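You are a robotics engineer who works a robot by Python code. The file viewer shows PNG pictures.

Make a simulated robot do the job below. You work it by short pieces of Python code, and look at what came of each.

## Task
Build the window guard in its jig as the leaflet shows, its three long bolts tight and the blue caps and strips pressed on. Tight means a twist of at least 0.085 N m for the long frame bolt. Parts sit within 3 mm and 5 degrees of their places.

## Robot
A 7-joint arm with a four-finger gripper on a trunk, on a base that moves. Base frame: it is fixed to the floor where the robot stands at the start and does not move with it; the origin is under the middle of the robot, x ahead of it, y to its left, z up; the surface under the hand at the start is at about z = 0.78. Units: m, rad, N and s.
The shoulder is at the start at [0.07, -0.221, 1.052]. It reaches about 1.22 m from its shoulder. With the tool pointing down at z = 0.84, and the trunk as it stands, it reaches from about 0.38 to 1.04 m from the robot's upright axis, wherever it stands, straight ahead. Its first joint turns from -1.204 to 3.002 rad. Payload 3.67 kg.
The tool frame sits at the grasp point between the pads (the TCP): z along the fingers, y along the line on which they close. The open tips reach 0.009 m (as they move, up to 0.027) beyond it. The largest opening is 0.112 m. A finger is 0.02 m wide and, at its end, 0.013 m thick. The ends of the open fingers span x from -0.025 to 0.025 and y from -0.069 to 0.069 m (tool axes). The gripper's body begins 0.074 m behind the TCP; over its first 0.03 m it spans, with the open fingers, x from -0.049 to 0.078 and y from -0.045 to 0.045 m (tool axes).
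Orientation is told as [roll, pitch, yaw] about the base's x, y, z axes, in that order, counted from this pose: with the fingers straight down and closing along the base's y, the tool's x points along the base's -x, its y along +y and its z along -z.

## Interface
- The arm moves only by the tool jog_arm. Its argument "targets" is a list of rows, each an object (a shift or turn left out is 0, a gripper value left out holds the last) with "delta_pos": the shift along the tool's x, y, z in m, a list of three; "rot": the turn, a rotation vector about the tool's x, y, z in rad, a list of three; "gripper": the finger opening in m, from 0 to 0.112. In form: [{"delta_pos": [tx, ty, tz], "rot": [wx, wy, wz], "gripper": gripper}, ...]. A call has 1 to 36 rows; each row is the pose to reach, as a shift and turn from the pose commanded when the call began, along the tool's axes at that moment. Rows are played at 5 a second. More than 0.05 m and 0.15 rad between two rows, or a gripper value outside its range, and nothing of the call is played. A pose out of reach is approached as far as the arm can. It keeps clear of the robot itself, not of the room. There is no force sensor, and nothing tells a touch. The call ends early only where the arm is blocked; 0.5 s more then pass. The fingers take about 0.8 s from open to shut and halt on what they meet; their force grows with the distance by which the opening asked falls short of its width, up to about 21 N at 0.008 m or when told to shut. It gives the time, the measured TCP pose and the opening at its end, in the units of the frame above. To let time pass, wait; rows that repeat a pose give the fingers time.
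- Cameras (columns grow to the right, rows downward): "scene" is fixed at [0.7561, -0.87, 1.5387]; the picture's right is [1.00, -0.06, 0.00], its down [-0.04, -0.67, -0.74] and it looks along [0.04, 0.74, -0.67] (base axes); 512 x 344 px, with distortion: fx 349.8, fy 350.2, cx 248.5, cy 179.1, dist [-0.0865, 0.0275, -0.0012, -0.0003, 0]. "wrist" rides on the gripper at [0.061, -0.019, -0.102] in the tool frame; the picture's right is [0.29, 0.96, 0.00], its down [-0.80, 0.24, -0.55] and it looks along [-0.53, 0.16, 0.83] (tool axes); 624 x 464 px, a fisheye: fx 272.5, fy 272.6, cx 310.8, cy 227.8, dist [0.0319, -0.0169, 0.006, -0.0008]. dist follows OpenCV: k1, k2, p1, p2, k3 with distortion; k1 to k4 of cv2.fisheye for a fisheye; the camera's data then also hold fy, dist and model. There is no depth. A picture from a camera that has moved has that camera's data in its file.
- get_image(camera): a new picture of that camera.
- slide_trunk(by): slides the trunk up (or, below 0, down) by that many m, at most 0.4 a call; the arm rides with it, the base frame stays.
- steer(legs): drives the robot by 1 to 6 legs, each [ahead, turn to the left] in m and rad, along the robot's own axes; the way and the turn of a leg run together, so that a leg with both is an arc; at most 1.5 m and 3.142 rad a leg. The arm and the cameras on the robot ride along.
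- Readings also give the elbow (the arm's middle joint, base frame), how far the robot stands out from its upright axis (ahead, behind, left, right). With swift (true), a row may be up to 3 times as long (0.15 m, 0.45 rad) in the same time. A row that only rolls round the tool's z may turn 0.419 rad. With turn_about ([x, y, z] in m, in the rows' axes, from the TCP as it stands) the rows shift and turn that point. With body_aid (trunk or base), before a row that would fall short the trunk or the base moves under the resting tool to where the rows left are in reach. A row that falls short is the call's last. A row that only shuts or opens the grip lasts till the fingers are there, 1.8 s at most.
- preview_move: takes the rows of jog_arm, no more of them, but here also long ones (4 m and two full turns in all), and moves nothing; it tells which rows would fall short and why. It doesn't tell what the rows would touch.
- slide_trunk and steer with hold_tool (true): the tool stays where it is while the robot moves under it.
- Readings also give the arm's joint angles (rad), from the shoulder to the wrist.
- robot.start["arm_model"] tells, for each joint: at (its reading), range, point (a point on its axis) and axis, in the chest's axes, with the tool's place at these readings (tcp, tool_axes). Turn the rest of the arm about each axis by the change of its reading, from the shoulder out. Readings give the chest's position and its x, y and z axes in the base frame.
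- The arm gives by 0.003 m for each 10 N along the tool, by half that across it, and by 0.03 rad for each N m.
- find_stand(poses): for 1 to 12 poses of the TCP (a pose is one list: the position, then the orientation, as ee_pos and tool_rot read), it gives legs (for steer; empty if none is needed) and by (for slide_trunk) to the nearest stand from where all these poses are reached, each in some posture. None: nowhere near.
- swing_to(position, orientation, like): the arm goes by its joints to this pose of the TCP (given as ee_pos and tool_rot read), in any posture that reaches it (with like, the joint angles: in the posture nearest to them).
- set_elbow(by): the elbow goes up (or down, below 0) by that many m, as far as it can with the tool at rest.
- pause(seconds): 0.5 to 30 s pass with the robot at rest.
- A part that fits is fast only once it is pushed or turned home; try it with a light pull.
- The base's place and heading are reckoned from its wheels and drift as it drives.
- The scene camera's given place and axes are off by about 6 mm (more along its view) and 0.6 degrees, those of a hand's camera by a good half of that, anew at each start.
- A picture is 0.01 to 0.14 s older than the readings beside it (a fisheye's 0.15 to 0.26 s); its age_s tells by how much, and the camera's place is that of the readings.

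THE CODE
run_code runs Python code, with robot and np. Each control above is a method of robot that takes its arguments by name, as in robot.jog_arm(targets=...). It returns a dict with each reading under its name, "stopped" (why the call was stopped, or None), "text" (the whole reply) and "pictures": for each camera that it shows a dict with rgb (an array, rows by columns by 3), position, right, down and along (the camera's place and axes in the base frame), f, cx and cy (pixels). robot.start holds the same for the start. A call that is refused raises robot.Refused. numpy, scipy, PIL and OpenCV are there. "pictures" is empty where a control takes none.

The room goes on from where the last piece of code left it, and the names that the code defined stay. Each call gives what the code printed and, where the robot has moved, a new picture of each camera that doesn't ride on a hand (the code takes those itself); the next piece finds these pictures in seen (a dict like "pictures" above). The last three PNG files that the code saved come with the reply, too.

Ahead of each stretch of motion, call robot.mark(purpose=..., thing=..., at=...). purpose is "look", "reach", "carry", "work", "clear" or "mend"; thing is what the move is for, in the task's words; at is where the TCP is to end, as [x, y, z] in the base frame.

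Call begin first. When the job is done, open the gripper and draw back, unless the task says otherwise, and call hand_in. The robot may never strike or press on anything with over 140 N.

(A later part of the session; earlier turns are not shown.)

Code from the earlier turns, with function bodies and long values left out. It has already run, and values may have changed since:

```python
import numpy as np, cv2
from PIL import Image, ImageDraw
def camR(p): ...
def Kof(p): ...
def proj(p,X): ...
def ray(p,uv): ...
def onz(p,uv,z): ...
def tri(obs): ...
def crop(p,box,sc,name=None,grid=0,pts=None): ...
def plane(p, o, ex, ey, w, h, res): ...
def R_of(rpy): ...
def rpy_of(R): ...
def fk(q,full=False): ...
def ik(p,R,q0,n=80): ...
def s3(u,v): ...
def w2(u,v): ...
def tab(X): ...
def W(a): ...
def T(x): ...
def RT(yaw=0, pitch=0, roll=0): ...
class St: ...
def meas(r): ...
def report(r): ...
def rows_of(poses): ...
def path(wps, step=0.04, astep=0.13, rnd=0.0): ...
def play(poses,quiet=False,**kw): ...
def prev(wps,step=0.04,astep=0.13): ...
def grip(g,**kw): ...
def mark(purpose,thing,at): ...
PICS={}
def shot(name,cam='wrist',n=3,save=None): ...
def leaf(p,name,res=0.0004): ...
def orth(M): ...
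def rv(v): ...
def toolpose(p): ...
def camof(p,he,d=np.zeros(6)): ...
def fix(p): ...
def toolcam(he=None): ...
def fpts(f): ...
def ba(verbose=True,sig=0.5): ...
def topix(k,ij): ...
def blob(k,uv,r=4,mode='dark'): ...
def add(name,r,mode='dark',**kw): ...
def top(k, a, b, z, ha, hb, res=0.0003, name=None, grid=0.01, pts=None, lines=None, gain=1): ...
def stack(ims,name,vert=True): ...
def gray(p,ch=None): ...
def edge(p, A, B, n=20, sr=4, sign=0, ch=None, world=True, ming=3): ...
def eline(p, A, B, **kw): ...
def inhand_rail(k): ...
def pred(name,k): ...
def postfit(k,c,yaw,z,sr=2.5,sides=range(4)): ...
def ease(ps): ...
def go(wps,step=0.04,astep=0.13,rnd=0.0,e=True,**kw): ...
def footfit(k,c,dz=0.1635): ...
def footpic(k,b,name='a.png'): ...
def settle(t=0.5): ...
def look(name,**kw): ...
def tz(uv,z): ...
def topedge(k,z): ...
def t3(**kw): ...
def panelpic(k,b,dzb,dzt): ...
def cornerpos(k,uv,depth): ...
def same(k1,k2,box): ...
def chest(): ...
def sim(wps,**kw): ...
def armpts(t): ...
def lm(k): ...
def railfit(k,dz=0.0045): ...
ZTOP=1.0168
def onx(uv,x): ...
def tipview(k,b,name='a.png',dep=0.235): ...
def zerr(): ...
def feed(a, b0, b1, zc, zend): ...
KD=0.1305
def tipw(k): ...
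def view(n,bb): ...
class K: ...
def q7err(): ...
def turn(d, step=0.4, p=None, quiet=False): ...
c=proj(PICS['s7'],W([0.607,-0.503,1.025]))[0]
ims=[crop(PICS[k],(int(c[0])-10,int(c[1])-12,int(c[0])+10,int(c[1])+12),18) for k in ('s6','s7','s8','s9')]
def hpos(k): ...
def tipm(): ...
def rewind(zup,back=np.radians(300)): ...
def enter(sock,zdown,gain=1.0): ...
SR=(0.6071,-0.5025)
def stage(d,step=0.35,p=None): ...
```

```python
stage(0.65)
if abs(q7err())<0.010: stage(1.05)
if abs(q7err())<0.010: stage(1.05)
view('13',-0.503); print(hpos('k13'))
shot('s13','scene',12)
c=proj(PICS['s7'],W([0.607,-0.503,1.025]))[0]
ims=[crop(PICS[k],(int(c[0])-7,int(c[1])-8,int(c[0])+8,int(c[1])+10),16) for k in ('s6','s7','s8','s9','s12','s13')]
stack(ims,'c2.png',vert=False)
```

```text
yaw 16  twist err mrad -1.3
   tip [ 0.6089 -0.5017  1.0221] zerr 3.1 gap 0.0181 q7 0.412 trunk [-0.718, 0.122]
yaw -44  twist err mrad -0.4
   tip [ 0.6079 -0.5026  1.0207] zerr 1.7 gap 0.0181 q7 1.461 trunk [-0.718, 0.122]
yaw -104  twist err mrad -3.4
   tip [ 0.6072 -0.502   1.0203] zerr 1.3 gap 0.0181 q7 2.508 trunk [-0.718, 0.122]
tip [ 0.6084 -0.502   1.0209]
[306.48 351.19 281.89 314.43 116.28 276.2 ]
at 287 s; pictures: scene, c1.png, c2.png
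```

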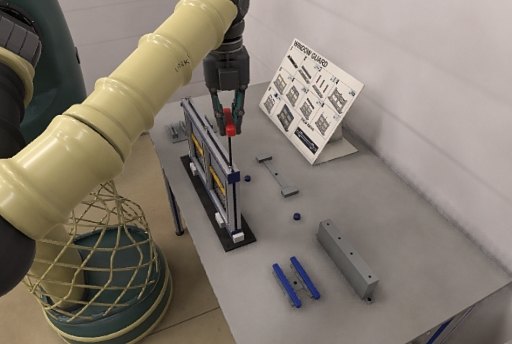

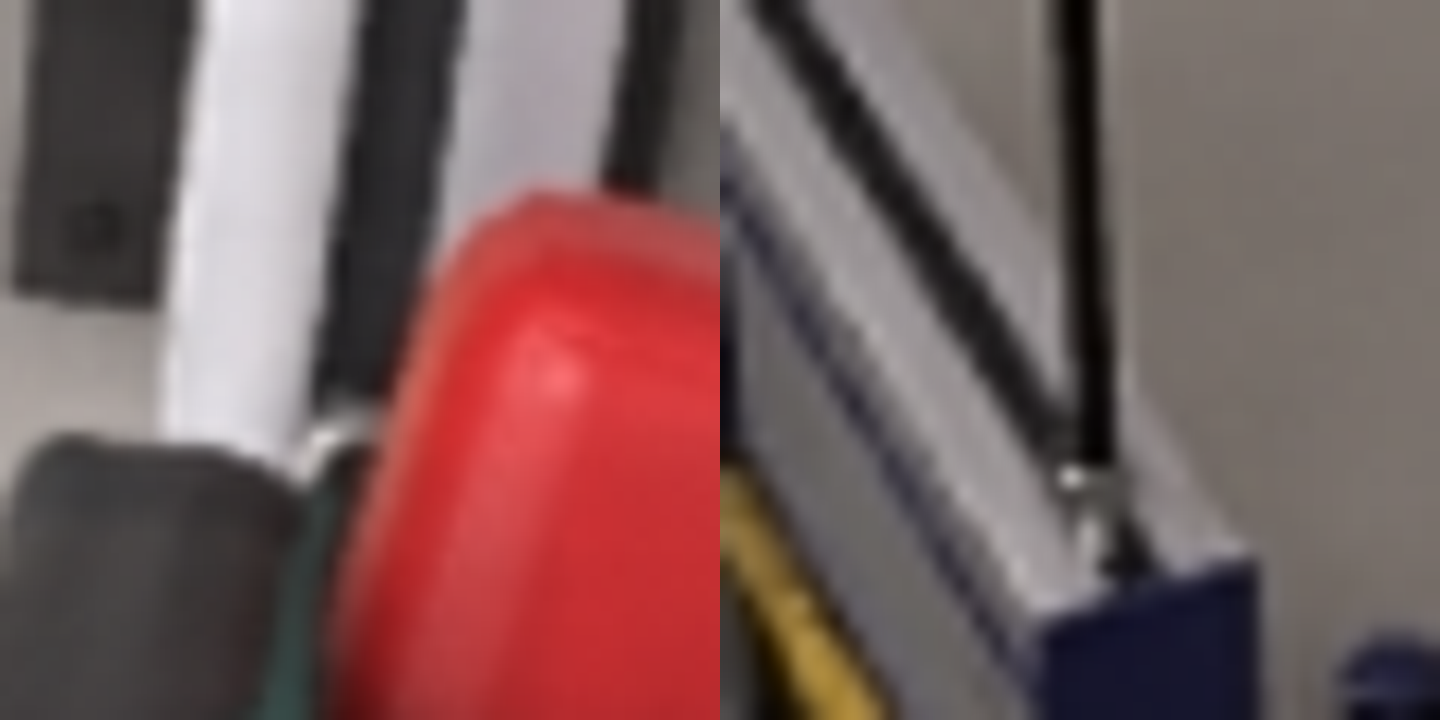

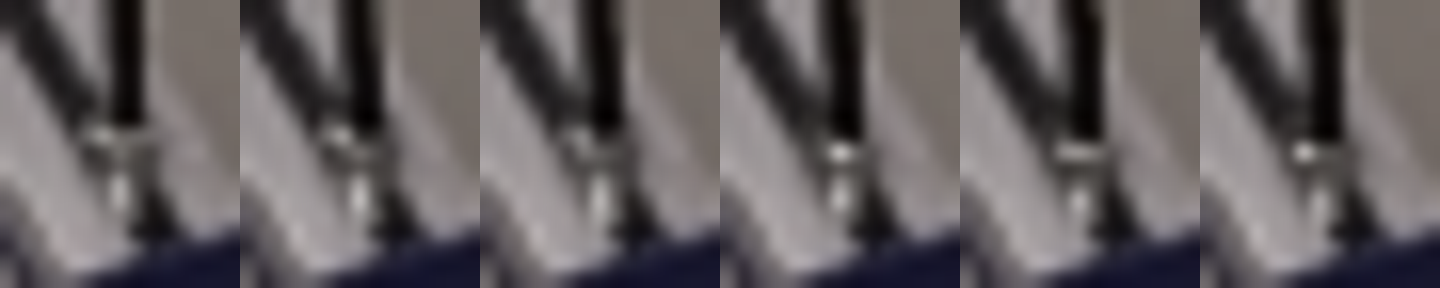

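```python
SR=(0.6071,-0.5024)
rewind(1.1575)
enter(SR,1.1485,gain=0.8)
NOM=[0.6080,-0.5018,1.1485]
stage(1.05,p=NOM)
for i in range(4):
    if abs(q7err())<0.010: stage(1.0472 if i<3 else np.radians(300)-1.05-3*1.0472)
view('14',-0.503); print(hpos('k14'))
shot('s14','scene',12)
ims=[crop(PICS[k],(int(c[0])-7,int(c[1])-8,int(c[0])+8,int(c[1])+10),16) for k in ('s6','s7','s9','s12','s13','s14')]
stack(ims,'c2.png',vert=False)
```

```text
t 291.0 stop None pos(T) [ 0.6066 -0.5015  1.1582] err mm [-2.5 -0.6  0.7] rot err mrad [3.6 2.  0.5] gap 0.0181 q [2.445, 1.637, 0.991, 2.292, -1.408, -1.824, -2.721] trunk [-0.718, 0.122]
tip [ 0.6063 -0.501   1.0277]
corr mm [ 0.7692 -1.3511]
t 292.0 stop None pos(T) [ 0.6076 -0.5034  1.1527] err mm [-2.2 -1.4  4.2] rot err mrad [ 1.1 -3.9 -2.4] gap 0.0181 q [2.438, 1.644, 0.984, 2.295, -1.428, -1.813, -2.723] trunk [-0.718, 0.122]
tip [ 0.6081 -0.5033  1.0222]
yaw 135  twist err mrad -5.4
   tip [ 0.6081 -0.5041  1.022 ] zerr 4.0 gap 0.0181 q7 -1.682 trunk [-0.718, 0.122]
yaw 75  twist err mrad -4.6
   tip [ 0.6075 -0.5042  1.0218] zerr 3.8 gap 0.0181 q7 -0.632 trunk [-0.718, 0.122]
yaw 15  twist err mrad -2.8
   tip [ 0.6073 -0.5034  1.021 ] zerr 3.0 gap 0.0181 q7 0.417 trunk [-0.718, 0.122]
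yaw -45  twist err mrad 0.0
   tip [ 0.6076 -0.5038  1.0208] zerr 2.8 gap 0.0181 q7 1.47 trunk [-0.718, 0.122]
yaw -104  twist err mrad -2.4
   tip [ 0.6077 -0.5034  1.0206] zerr 2.6 gap 0.0181 q7 2.51 trunk [-0.718, 0.122]
tip [ 0.6083 -0.5031  1.0211]
[306.33 351.31 281.98 314.57 116.39 276.47]
at 297 s; pictures: scene, c1.png, c2.png
```

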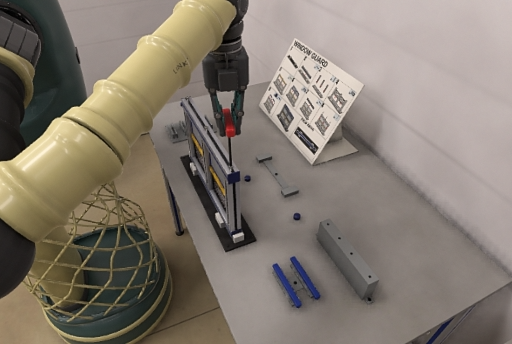

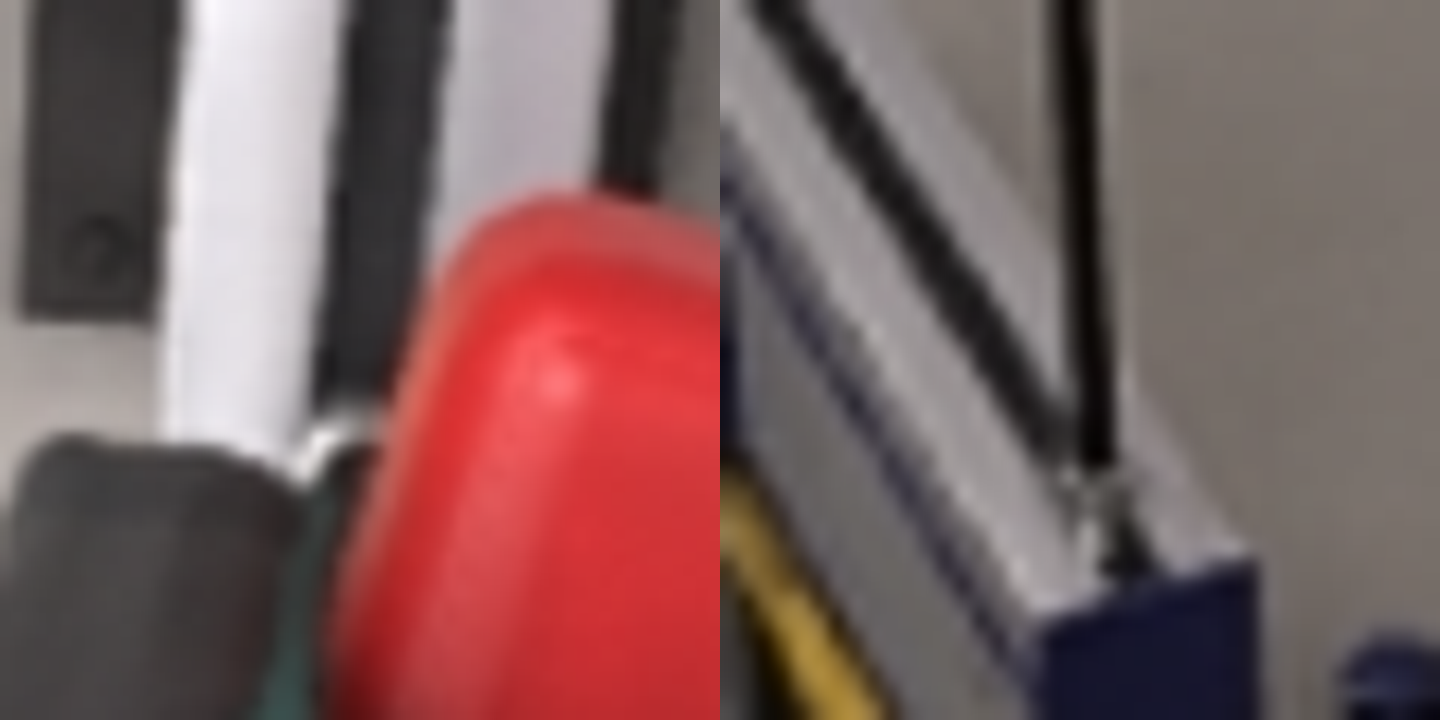

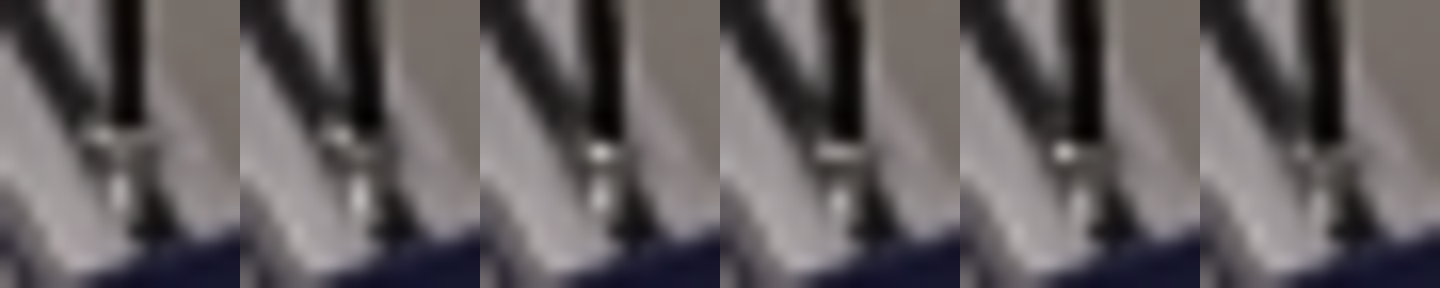

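```python
np.set_printoptions(linewidth=200)
for k in ('s6','s7','s8','s9','s10','s12','s13','s14'):
    g=PICS[k]['rgb'].astype(float).mean(2)
    print(k, g[163:174,230].round().astype(int), g[163:174,231].round().astype(int))
for z in (1.0258,1.0208,1.0168,1.022): print(z,proj(PICS['s7'],W([0.607,-0.5067,z])),proj(PICS['s7'],W([0.607,-0.5024,z])))
```

```text
s6 [ 18  20 102 107  95 160 164 128 132 148 103] [17 19 99 80 71 79 87 78 45 98 56]
s7 [ 10   9  50 106  86 154 186 151 138 147 103] [22 12 45 78 67 81 84 95 57 98 57]
s8 [  9   7  43  93  86 147 178 162 141 147 102] [ 20  13  48  76  67  89  97 102  60  98  56]
s9 [ 11   6  39 183  90 139 177 129 130 148 103] [ 21  15  22 105  75  91  97  76  46  98  56]
s10 [ 12   9  43 200  97 142 177 130 131 149 102] [ 20  16  23 112  80  94  97  75  41  97  55]
s12 [ 11   8  30 144  65 101 171 147 137 148 102] [ 20  17  25 113  71  77  84  85  52  97  56]
s13 [  9  10  13  93  72 101 160 156 140 148 102] [20 17 17 75 73 76 89 90 44 96 56]
s14 [ 11   9  14  63 101  99 148 152 139 148 102] [22 19 18 79 80 70 77 83 42 94 55]
1.0258 [[230.8468 165.8096]] [[230.1332 164.6878]]
1.0208 [[230.9261 167.4988]] [[230.2152 166.3755]]
1.0168 [[230.9891 168.8399]] [[230.2803 167.7154]]
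1.022 [[230.9071 167.0947]] [[230.1956 165.9717]]
at 297 s; pictures: none, as the robot has not moved
```

```python
rewind(1.1565)
enter(SR,1.1475,gain=0.7)
NOM=[0.6080,-0.5012,1.1475]
stage(np.radians(60),p=NOM)
for i in range(6):
    if abs(q7err())>0.009: break
    stage(np.radians(40))
view('15',-0.503); print(hpos('k15'))
shot('s15','scene',12)
ims=[crop(PICS[k],(int(c[0])-7,int(c[1])-8,int(c[0])+8,int(c[1])+10),16) for k in ('s6','s9','s12','s13','s14','s15')]
stack(ims,'c2.png',vert=False)
```

```text
t 300.8 stop None pos(T) [ 0.606  -0.5025  1.156 ] err mm [-2.  -0.7 -0.5] rot err mrad [-1.8 -4.7  1.5] gap 0.0181 q [2.47, 1.641, 0.967, 2.295, -1.419, -1.824, -2.723] trunk [-0.718, 0.122]
tip [ 0.6066 -0.5027  1.0255]
corr mm [0.4738 0.31  ]
t 301.8 stop None pos(T) [ 0.6074 -0.5006  1.1546] err mm [-1.   1.   7.1] rot err mrad [-4.  -4.2 -0.5] gap 0.0181 q [2.464, 1.637, 0.962, 2.295, -1.424, -1.817, -2.717] trunk [-0.718, 0.122]
tip [ 0.6079 -0.5012  1.0241]
yaw 136  twist err mrad -2.6
   tip [ 0.6069 -0.5003  1.0234] zerr 6.4 gap 0.0181 q7 -1.674 trunk [-0.718, 0.122]
yaw 96  twist err mrad -4.7
   tip [ 0.6086 -0.5013  1.0233] zerr 6.3 gap 0.0181 q7 -0.983 trunk [-0.718, 0.122]
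yaw 56  twist err mrad -3.8
   tip [ 0.6084 -0.5015  1.023 ] zerr 6.0 gap 0.0181 q7 -0.281 trunk [-0.718, 0.122]
yaw 16  twist err mrad -4.9
   tip [ 0.6086 -0.5023  1.0227] zerr 5.7 gap 0.0181 q7 0.415 trunk [-0.718, 0.122]
yaw -24  twist err mrad -1.1
   tip [ 0.6078 -0.5021  1.0223] zerr 5.3 gap 0.0178 q7 1.117 trunk [-0.718, 0.122]
yaw -64  twist err mrad 1.8
   tip [ 0.6064 -0.502   1.0213] zerr 4.3 gap 0.0178 q7 1.819 trunk [-0.718, 0.122]
yaw -104  twist err mrad -1.4
   tip [ 0.6061 -0.5011  1.0211] zerr 4.1 gap 0.0178 q7 2.513 trunk [-0.718, 0.122]
tip [ 0.6071 -0.5012  1.0218]
[306.47 352.43 282.33 315.51 117.17 279.27]
at 308 s; pictures: scene, c1.png, c2.png
```

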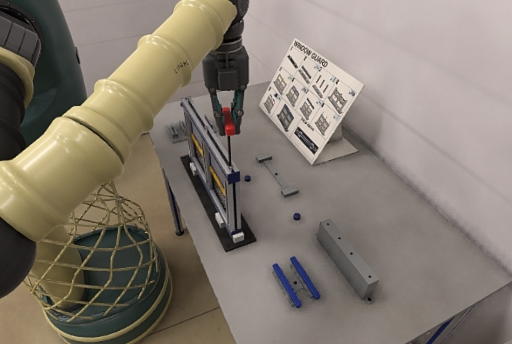

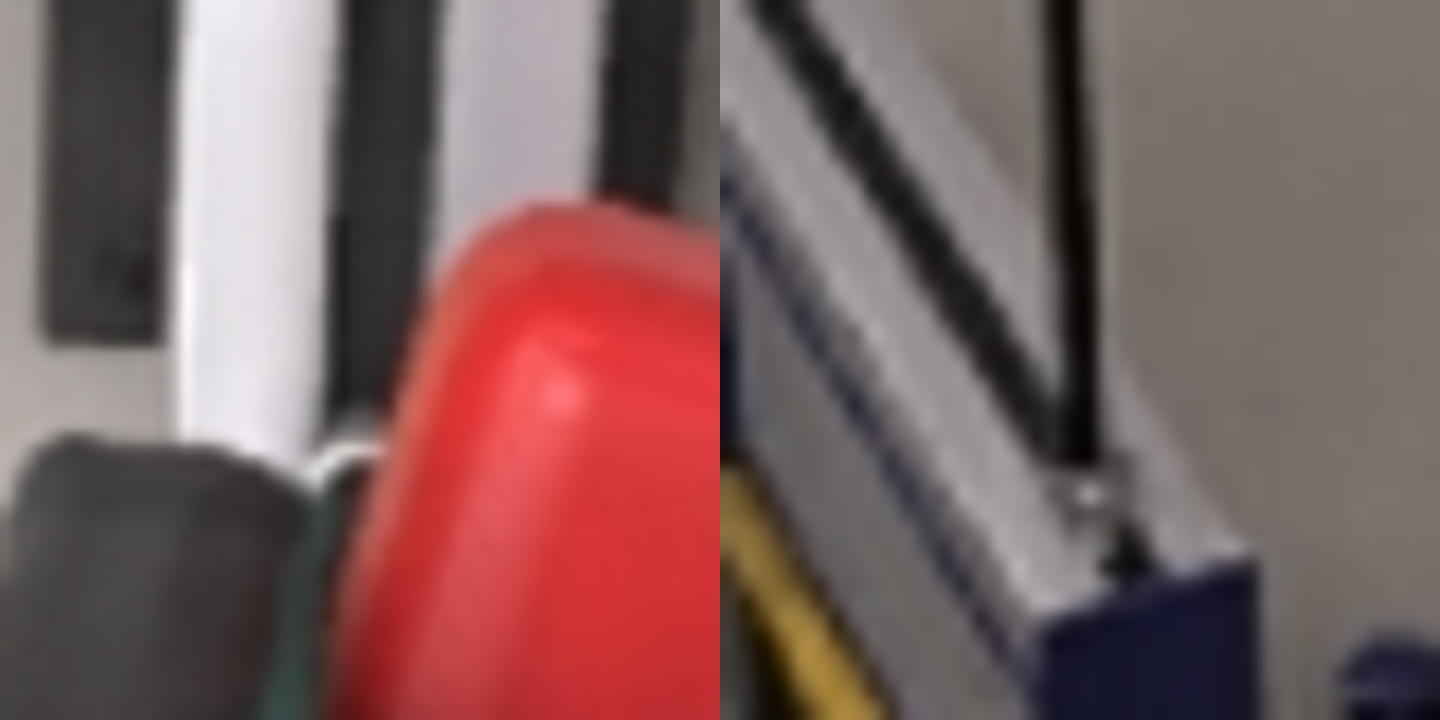

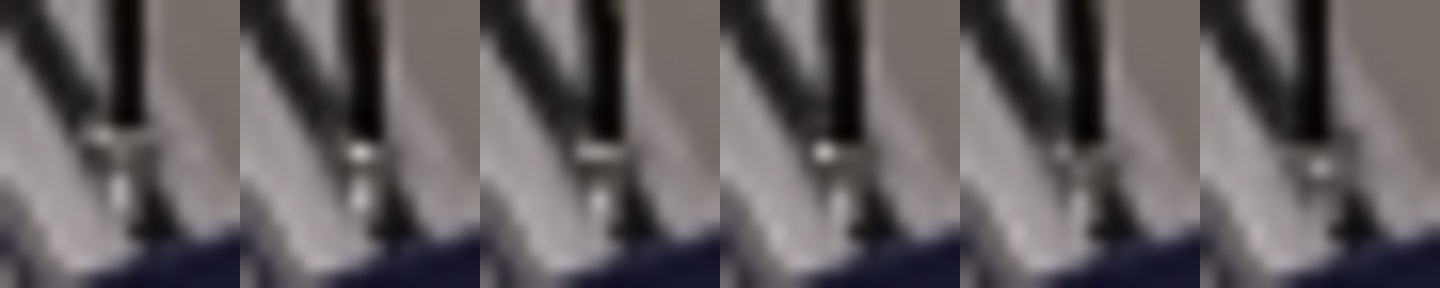

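```python
mark('mend','hex key',[0.608,-0.502,1.195])
rows=[[W([0.6080,-0.5015,z]),RT(K.yaw),0.0] for z in (1.156,1.172,1.190,1.195)]
back=np.radians(300); n=13
rows+=[[W([0.6080,-0.5015,1.195]),RT(K.yaw+back*(i+1)/n),0.0] for i in range(n)]
play(rows); K.yaw+=back; K.p=np.array([0.6080,-0.5015,1.195])
look('k16',n=6); print(hpos('k16'),hpos('k5'),tipw('k16'),tipm())
shot('s16','scene',12)
a=crop(PICS['k5'],(285,105,335,155),14); b=crop(PICS['k16'],(285,105,335,155),14)
stack([a,b],'c1.png',vert=False)
ims=[crop(PICS[k],(int(c[0])-12,int(c[1])-30,int(c[0])+12,int(c[1])+10),16) for k in ('s6','s15','s16')]
stack(ims,'c2.png',vert=False)
```

```text
t 311.8 stop None pos(T) [ 0.6066 -0.5018  1.1954] err mm [-1.4 -0.3  0.4] rot err mrad [3.6 2.  1.5] gap 0.0179 q [2.531, 1.613, 0.981, 2.267, -1.351, -1.874, -2.712] trunk [-0.718, 0.122]
[307.26 350.74 281.58 315.11 116.94 276.33] [307.24 349.91 281.39 314.46 116.22 274.73] [ 0.6078 -0.5023  1.0648] [ 0.607  -0.5013  1.0653]
at 312 s; pictures: scene, c1.png, c2.png
```

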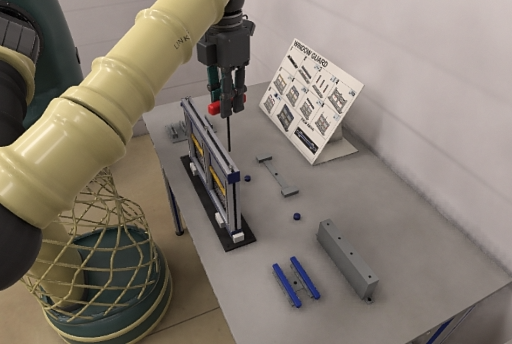

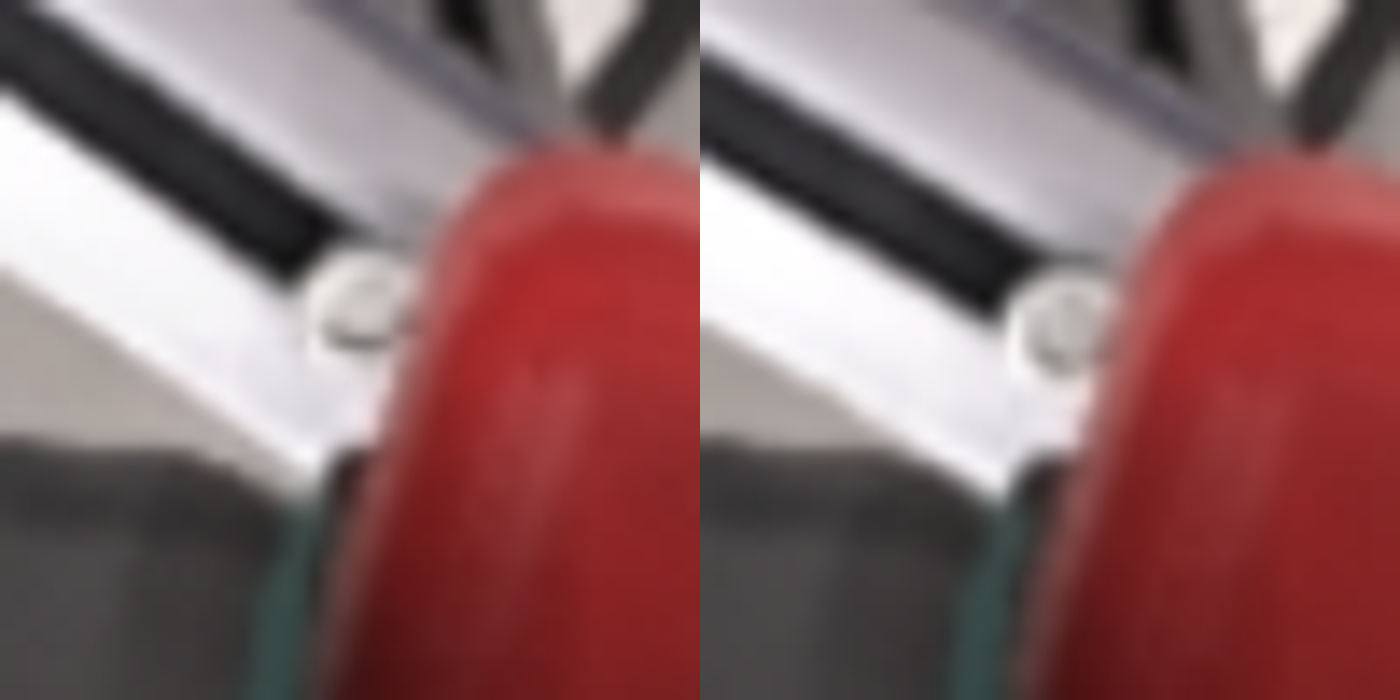

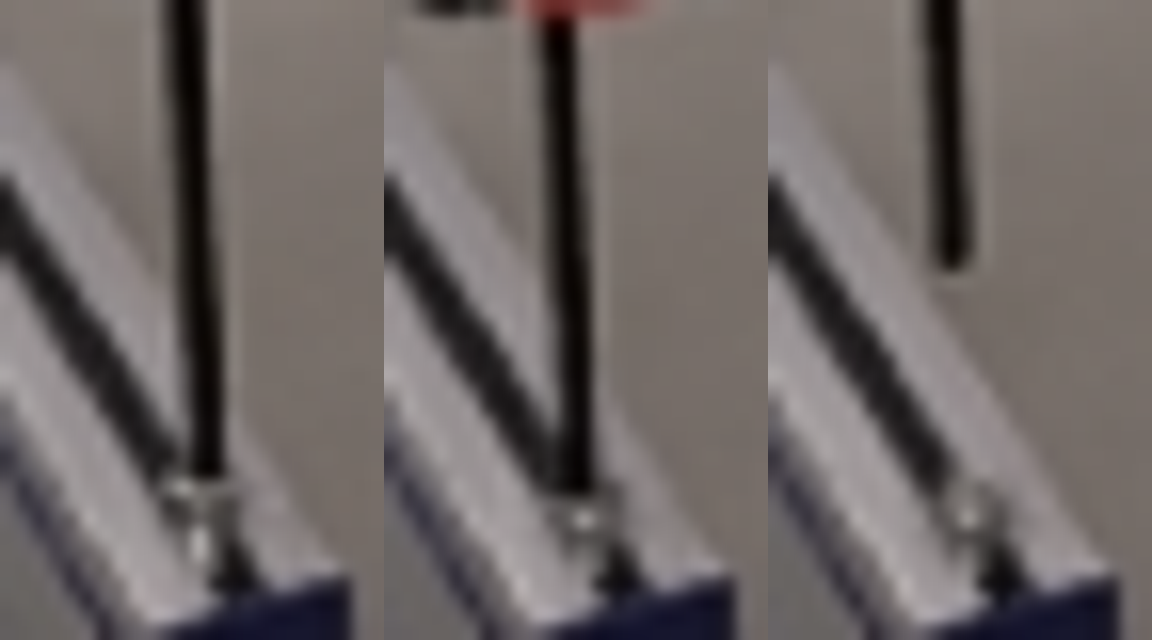

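```python
from scipy.ndimage import map_coordinates
def tipedges(k):
    g=PICS[k]['rgb'].astype(float)
    G=g[...,1]
    out=[]
    # top edge along columns 309,310 ; left edge along rows 138,139
    for col in (309,310):
        v=G[133:142,col]; th=(v[:3].mean()+v[-3:].mean())/2; i=np.where(v<th)[0][0]; out.append(133+i-(th-v[i])/(v[i-1]-v[i]))
    for row in (138,139):
        v=G[row,304:311]; th=(v[:2].mean()+v[-2:].mean())/2; i=np.where(v<th)[0][0]; out.append(304+i-(th-v[i])/(v[i-1]-v[i]))
    return np.round(out,2)
print(tipedges('k5'),tipedges('k16'))
for k,z in (('k5',1.0258),('k16',1.0222)):
    im=top(k,0.607,-0.503,z,0.009,0.009,res=0.00003,grid=0.002)
    im.save('t_%s.png'%k)
stack([Image.open('t_k5.png'),Image.open('t_k16.png')],'c1.png',vert=False)
# scene: shaft centre
for k in ('s6','s7','s9','s13','s14','s15','s16'):
    g=PICS[k]['rgb'].astype(float).mean(2); p=PICS[k]
    kk='k'+k[1:]; t,R=toolpose(PICS[kk])
    res=[]
    for d in (0.05,0.115):
        uv=proj(p,t+R@np.array([0,0,d]))[0]; y=int(round(uv[1])); x=int(round(uv[0]))
        v=g[y-1:y+2,x-4:x+5].mean(0); w=np.clip(min(v[0],v[-1])-v,0,None); res.append(round((w*np.arange(x-4,x+5)).sum()/w.sum()-uv[0],2))
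    print(k,res)
uv=proj(PICS['s16'],W(tipw('k16')))[0]; print(uv, PICS['s16']['rgb'].mean(2)[147:156,229].round(),PICS['s16']['rgb'].mean(2)[147:156,230].round())
```

```text
[136.71 136.35 308.16 307.8 ] [137.03 136.82 307.32 307.04]
s6 [np.float64(-0.29), np.float64(0.05)]
s7 [np.float64(-0.23), np.float64(0.04)]
s9 [np.float64(-0.41), np.float64(-0.27)]
s13 [np.float64(-0.29), np.float64(-0.14)]
s14 [np.float64(-0.29), np.float64(-0.15)]
s15 [np.float64(-0.32), np.float64(0.04)]
s16 [np.float64(-0.77), np.float64(-0.69)]
[229.7881 150.9262] [ 10.  11.  10.   7.  28. 109. 102. 105. 117.] [ 57.  52.  50.  50.  78. 112. 107. 106. 107.]
at 312 s; pictures: t_k5.png, t_k16.png, c1.png
```

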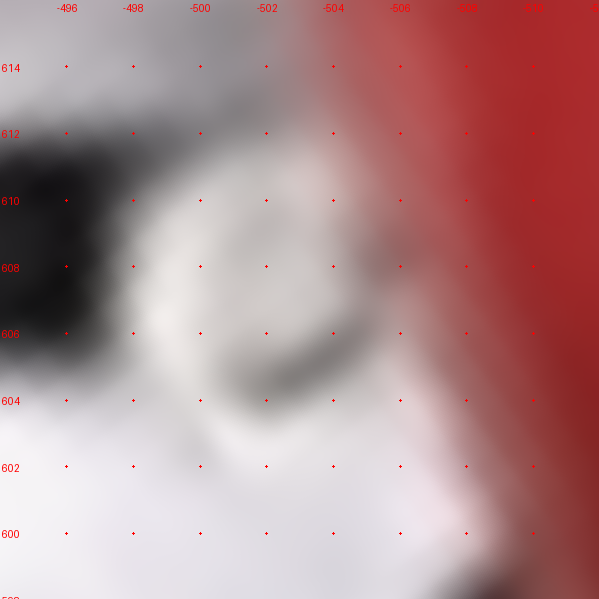

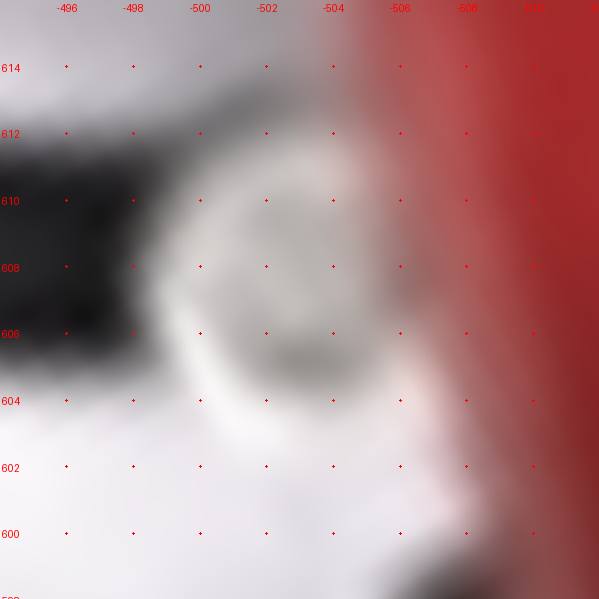

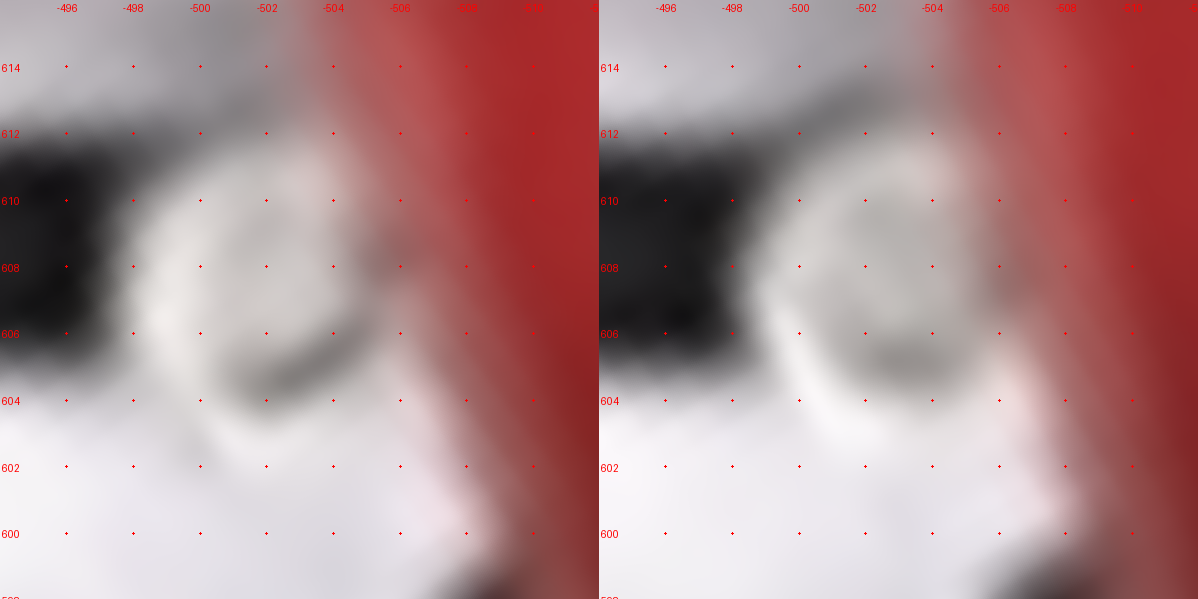

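```python
def samp(k,pts,ch=1):
    p=PICS[k]; uv=proj(p,np.array([W(q) for q in pts]))
    return map_coordinates(p['rgb'][...,ch].astype(float),[uv[:,1],uv[:,0]],order=1)
def sockmeas(k,b0,zh,side=1):
    # stripe centre (a) and the head's edge on the stripe (b)
    As=np.arange(0.599,0.615,0.0001); cs=[]
    for db in (0.010,0.014,0.018,0.022):
        v=samp(k,[[a,b0+side*db,ZTOP] for a in As]); m=v.argmin(); lo=v[max(m-15,0):m+15].min()
        l=np.where(v[:m]>(lo+min(v[:m].max(),170))/2)[0]; r=np.where(v[m:]>(lo+min(v[m:].max(),170))/2)[0]
        if len(l) and len(r): cs.append((As[l[-1]]+As[m+r[0]])/2)
    ac=np.mean(cs)
    Bs=b0+side*np.arange(0.012,0.0,-0.00005); es=[]
    for da in (0.0,0.0008):
        v=samp(k,[[ac+da,b,zh] for b in Bs]); th=(v[:40].mean()+min(v.max(),200))/2
        es.append(Bs[np.where(v>th)[0][0]])
    return np.array([ac,np.mean(es)-side*0.0045])
TIPOFF=np.zeros(2)
def tipv(k,off=None):
    t,R=toolpose(PICS[k]); o=TIPOFF if off is None else off
    return T(t+R@np.array([o[0],o[1],KD]))
for k,zh,off in (('k5',1.0258,(0,0)),('k6',1.0258,(0,0)),('k7',1.0258,(0,0)),('k10',1.025,(0,0)),('k16',1.0222,(-0.0002,-0.0007))):
    s=sockmeas(k,-0.503,zh); t=tipv(k,off); print(k,s,t,((s-t[:2])*1000).round(2))
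```

```text
k5 [ 0.6069 -0.5019] [ 0.6062 -0.5027  1.0688] [0.72 0.73]
k6 [ 0.6069 -0.5024] [ 0.6078 -0.5036  1.0301] [-0.89  1.19]
k7 [ 0.6069 -0.5026] [ 0.6072 -0.5025  1.0243] [-0.23 -0.12]
k10 [ 0.6071 -0.5025] [ 0.6077 -0.502   1.0237] [-0.65 -0.57]
k16 [ 0.6074 -0.5028] [ 0.6074 -0.5017  1.0648] [-0.03 -1.15]
at 312 s; pictures: none, as the robot has not moved
```

```python
TIPOFF=np.array([-0.0002,-0.0007]); KD=0.1297
mark('work','right long bolt',[0.608,-0.5022,1.148])
def offs(name,b0,zh,side=1):
    look(name,n=3); s=sockmeas(name,b0,zh,side); t=tipv(name); e=s-t[:2]
    print(name,'sock',s,'tip',t,'off mm',(e*1000).round(2)); return e
K.p=np.array([0.6080,-0.5022,1.1545])
go([(K.p,RT(K.yaw),0.0)],step=0.02)
e=offs('k17',-0.503,1.0225)
def dip(e,zdown):
    p=K.p.copy(); p[:2]+=np.clip(e,-0.003,0.003); q=p.copy(); q[2]=zdown
    play([[W(p),RT(K.yaw),0.0],[W((p+q)/2),RT(K.yaw),0.0],[W(q),RT(K.yaw),0.0]]); K.p=q; print('tip',tipm())
dip(e,1.1478)
e=offs('k18',-0.503,1.0225)
view('18',-0.503); print(hpos('k18'))
```

```text
t 313.6 stop None pos(T) [ 0.6075 -0.5041  1.1552] err mm [-0.5 -1.9  0.7] rot err mrad [ 3.9  1.1 -2.4] gap 0.0179 q [2.414, 1.641, 1.011, 2.292, -1.419, -1.815, -2.723] trunk [-0.718, 0.122]
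k17 sock [ 0.6076 -0.5034] tip [ 0.6076 -0.5026  1.0256] off mm [ 0.   -0.74]
t 315.0 stop None pos(T) [ 0.6072 -0.5026  1.151 ] err mm [-0.8  0.4  3.2] rot err mrad [ 1.3 -4.8 -4.4] gap 0.0179 q [2.41, 1.644, 1.007, 2.295, -1.429, -1.808, -2.724] trunk [-0.718, 0.122]
tip [ 0.6078 -0.5024  1.0213]
k18 sock [ 0.6074 -0.5029] tip [ 0.608  -0.5023  1.0211] off mm [-0.66 -0.66]
tip [ 0.6084 -0.5029  1.0211]
[307.2  350.74 281.59 315.09 116.72 276.67]
at 316 s; pictures: scene, c1.png
```

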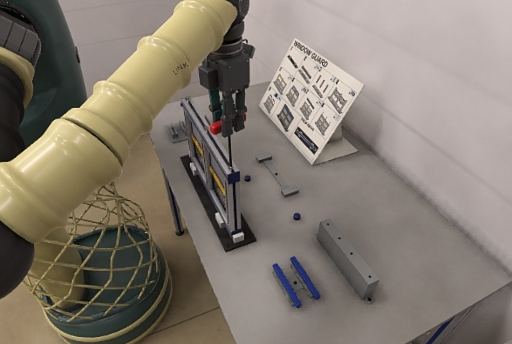

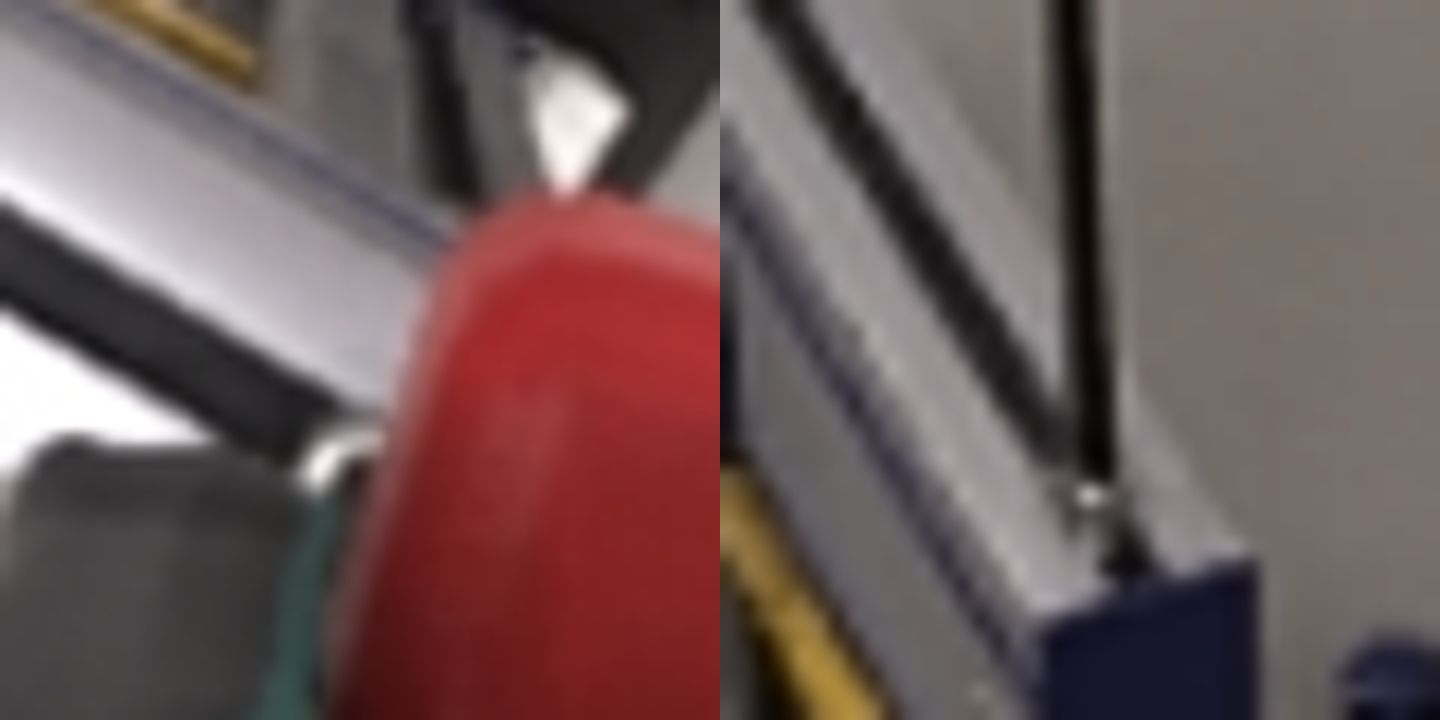

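```python
def hand(k):
    shot(k,n=2); h=hpos(k); print('   handle',h); return h
for i in range(4):
    stage(np.radians(30),step=0.27); hand('k19')
    if abs(q7err())>0.009: break
view('20',-0.503)
```

```text
yaw 166  twist err mrad -1.2
   tip [ 0.6076 -0.5027  1.0211] zerr 3.0 gap 0.0179 q7 -2.206 trunk [-0.718, 0.122]
   handle [307.19 351.04 281.88 315.49 116.72 276.67]
yaw 136  twist err mrad -0.6
   tip [ 0.6077 -0.5036  1.0198] zerr 1.7 gap 0.0179 q7 -1.681 trunk [-0.718, 0.122]
   handle [307.22 351.61 282.   316.23 116.28 278.13]
yaw 106  twist err mrad -0.2
   tip [ 0.6076 -0.5036  1.0197] zerr 1.6 gap 0.0179 q7 -1.159 trunk [-0.718, 0.122]
   handle [307.3  351.99 282.2  315.2  116.83 277.2 ]
yaw 76  twist err mrad -1.8
   tip [ 0.6075 -0.5034  1.0196] zerr 1.5 gap 0.0179 q7 -0.637 trunk [-0.718, 0.122]
   handle [307.27 352.08 282.24 314.9  116.61 276.33]
tip [ 0.6068 -0.5035  1.0198]
at 319 s; pictures: scene, c1.png
```

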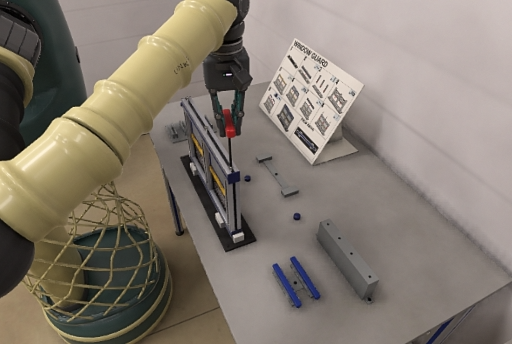

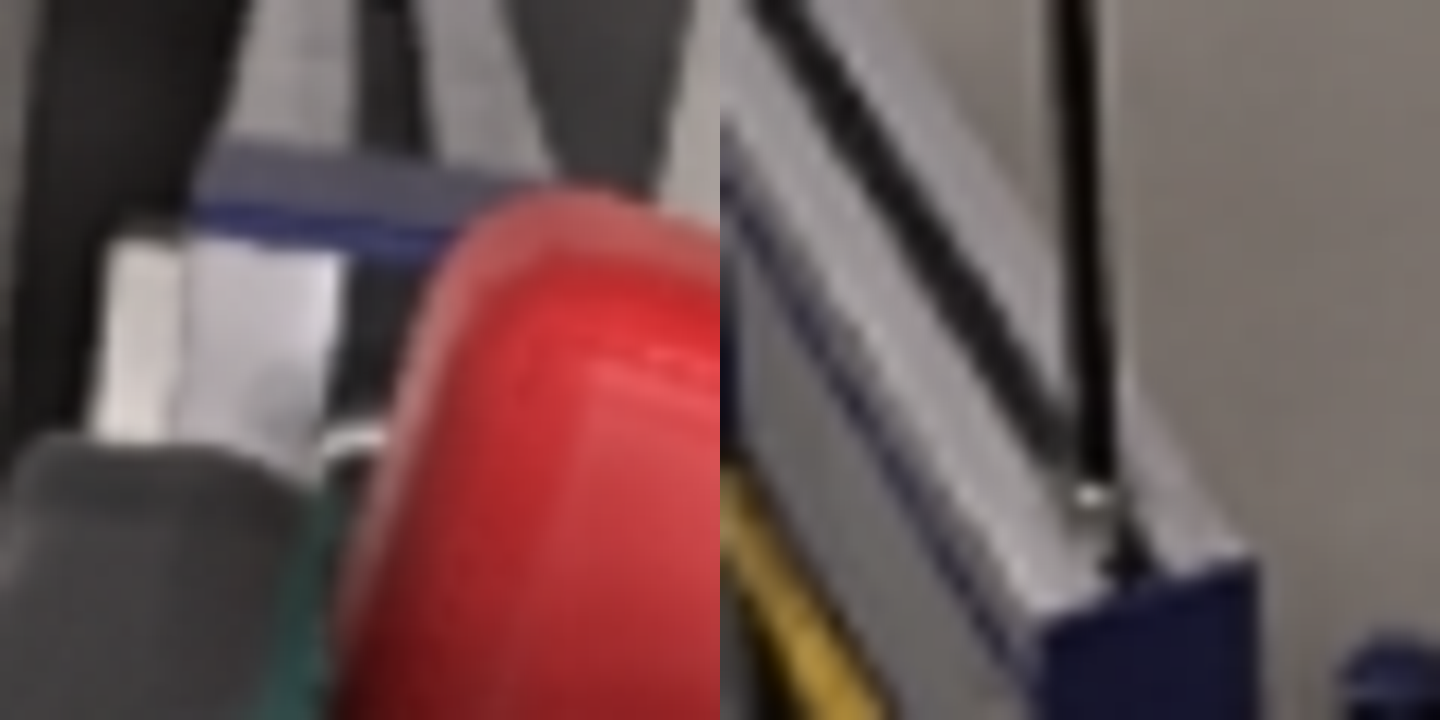

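```python
p=K.p.copy(); p[2]=1.1468
for i in range(6):
    stage(np.radians(30),step=0.27,p=p); hand('k19')
    if abs(q7err())>0.009: break
view('21',-0.503)
```

```text
yaw 46  twist err mrad -4.4
   tip [ 0.6073 -0.5032  1.0195] zerr 2.4 gap 0.0179 q7 -0.115 trunk [-0.718, 0.122]
   handle [307.34 352.33 282.91 314.14 116.33 276.13]
yaw 16  twist err mrad -3.0
   tip [ 0.6072 -0.503   1.0195] zerr 2.4 gap 0.0179 q7 0.407 trunk [-0.718, 0.122]
   handle [     307.39 24177030.36      282.83      314.26      117.39      275.6 ]
yaw -14  twist err mrad -2.6
   tip [ 0.6062 -0.5032  1.0208] zerr 3.7 gap 0.0179 q7 0.934 trunk [-0.718, 0.122]
   handle [306.91 351.38 282.6  314.81 113.   275.73]
yaw -44  twist err mrad -1.2
   tip [ 0.6067 -0.5025  1.0207] zerr 3.6 gap 0.0179 q7 1.459 trunk [-0.718, 0.122]
   handle [306.48 350.98 282.3  314.39 111.5  275.87]
yaw -74  twist err mrad -1.8
   tip [ 0.6065 -0.5027  1.0206] zerr 3.5 gap 0.0179 q7 1.984 trunk [-0.718, 0.122]
   handle [306.22 350.82 282.27 314.07 116.39 276.  ]
yaw -104  twist err mrad -1.3
   tip [ 0.6082 -0.5023  1.0201] zerr 3.0 gap 0.0179 q7 2.503 trunk [-0.718, 0.122]
   handle [306.42 350.86 281.97 314.17 116.56 276.27]
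tip [ 0.6081 -0.5021  1.0208]
at 324 s; pictures: scene, c1.png
```

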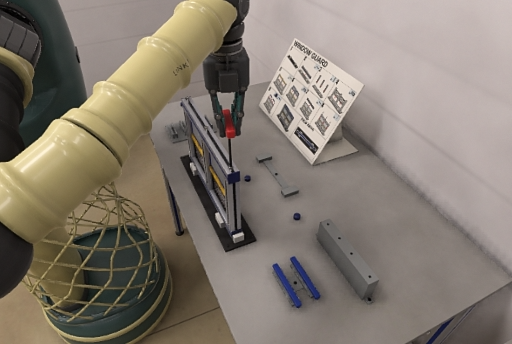

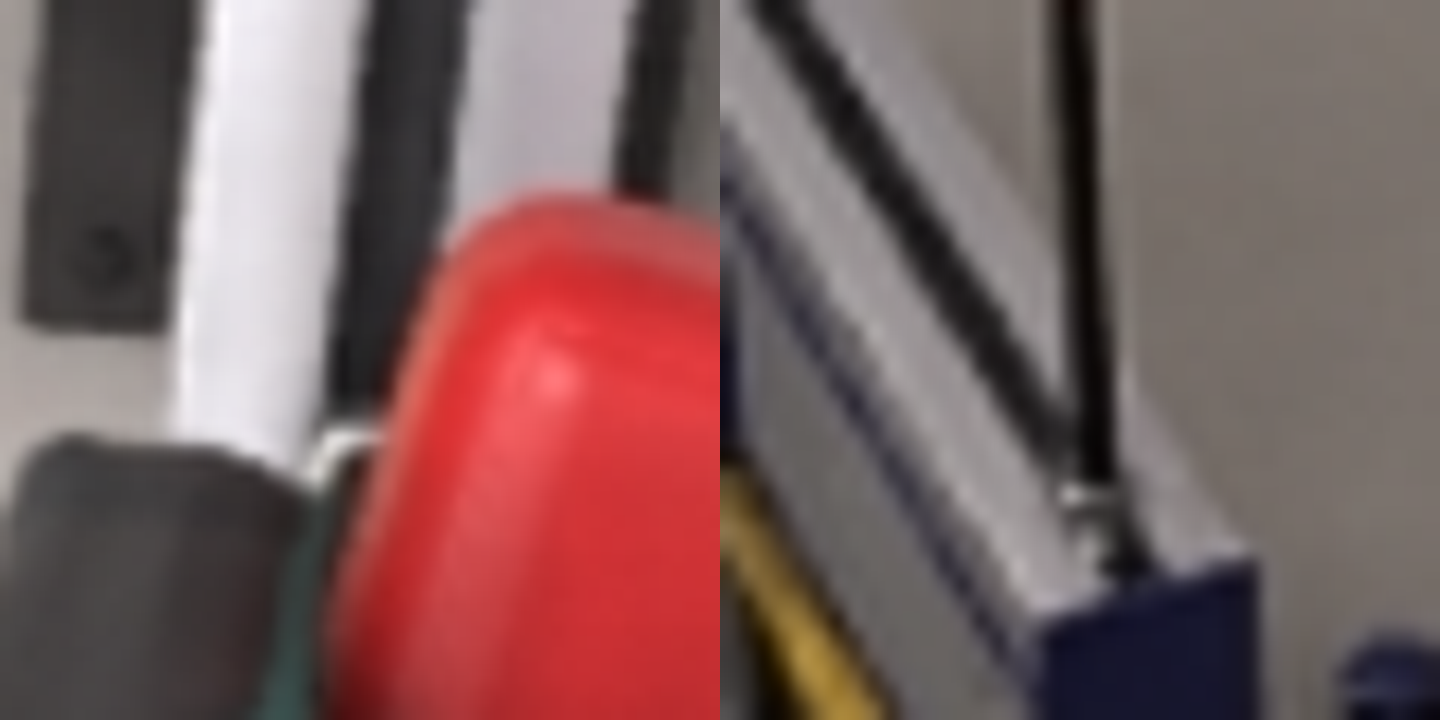

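```python
p=K.p.copy(); p[2]=1.1448
play([[W(p),RT(K.yaw),0.0]],quiet=True); K.p=p; print(tipm(),zerr(),q7err()); hand('k22')
for i in range(3):
    stage(np.radians(8)); hand('k22')
    if abs(q7err())>0.012: break
view('22',-0.503)
for k in ('s14','s15','s16','s18','s20','s21','s22'):
    g=PICS[k]['rgb'].astype(float).mean(2)
    print(k, g[163:174,229].round().astype(int), g[163:174,230].round().astype(int), g[163:174,231].round().astype(int))
```

```text
[ 0.6066 -0.5031  1.0192] 0.0040999999999999925 -0.0013522389002347097
   handle [306.39 350.8  281.94 314.23 116.33 276.27]
yaw -112  twist err mrad -1.0
   tip [ 0.6065 -0.5028  1.0192] zerr 4.1 gap 0.0179 q7 2.646 trunk [-0.718, 0.122]
   handle [306.51 350.85 281.81 314.3  116.28 276.27]
yaw -120  twist err mrad -0.6
   tip [ 0.6063 -0.5026  1.0191] zerr 4.0 gap 0.0179 q7 2.789 trunk [-0.718, 0.122]
   handle [306.87 350.97 281.66 314.43 115.61 277.27]
yaw -128  twist err mrad -5.2
   tip [ 0.6062 -0.5025  1.0191] zerr 4.0 gap 0.0179 q7 2.922 trunk [-0.718, 0.122]
   handle [307.11 350.96 281.56 314.5  115.44 277.33]
tip [ 0.6073 -0.5023  1.0203]
s14 [ 48  45  68 118  78  81 102 130 143 150 135] [ 11   9  14  63 101  99 148 152 139 148 102] [22 19 18 79 80 70 77 83 42 94 55]
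s15 [ 13  15  18  80  93  77  96 129 143 149 134] [ 13   9  12  82 147  83 105 127 134 146 101] [ 95  81  60  82 102  77  81  87  47  96  57]
s16 [ 90  77  98 107  95  81  97 128 149 157 137] [143 128 116 125 146  79 105 128 140 157 107] [147 146 102 101  99  68  64  64  40 103  56]
s18 [ 47  40  51  79  84  66  85 125 142 151 135] [ 13  10  12  46 173  82 103 127 132 146 101] [ 24  19  13  27 103  67  66  71  40  93  56]
s20 [ 50  41  51  68  88  78  96 126 143 150 135] [ 13  12  12  40 159  78  93 124 131 147 103] [ 20  19  13  25 101  71  78  88  48  95  56]
s21 [ 46  38  60  76 160  78  93 126 142 150 134] [ 12   9  13  24 100  57 103 148 136 146 101] [21 21 16 17 72 52 64 82 45 95 56]
s22 [ 41  34  59  76 161  84  95 126 143 150 136] [ 11  10  14  26 109  71  95 116 130 147 102] [24 21 16 20 81 71 64 63 38 96 56]
at 326 s; pictures: scene, c1.png
```

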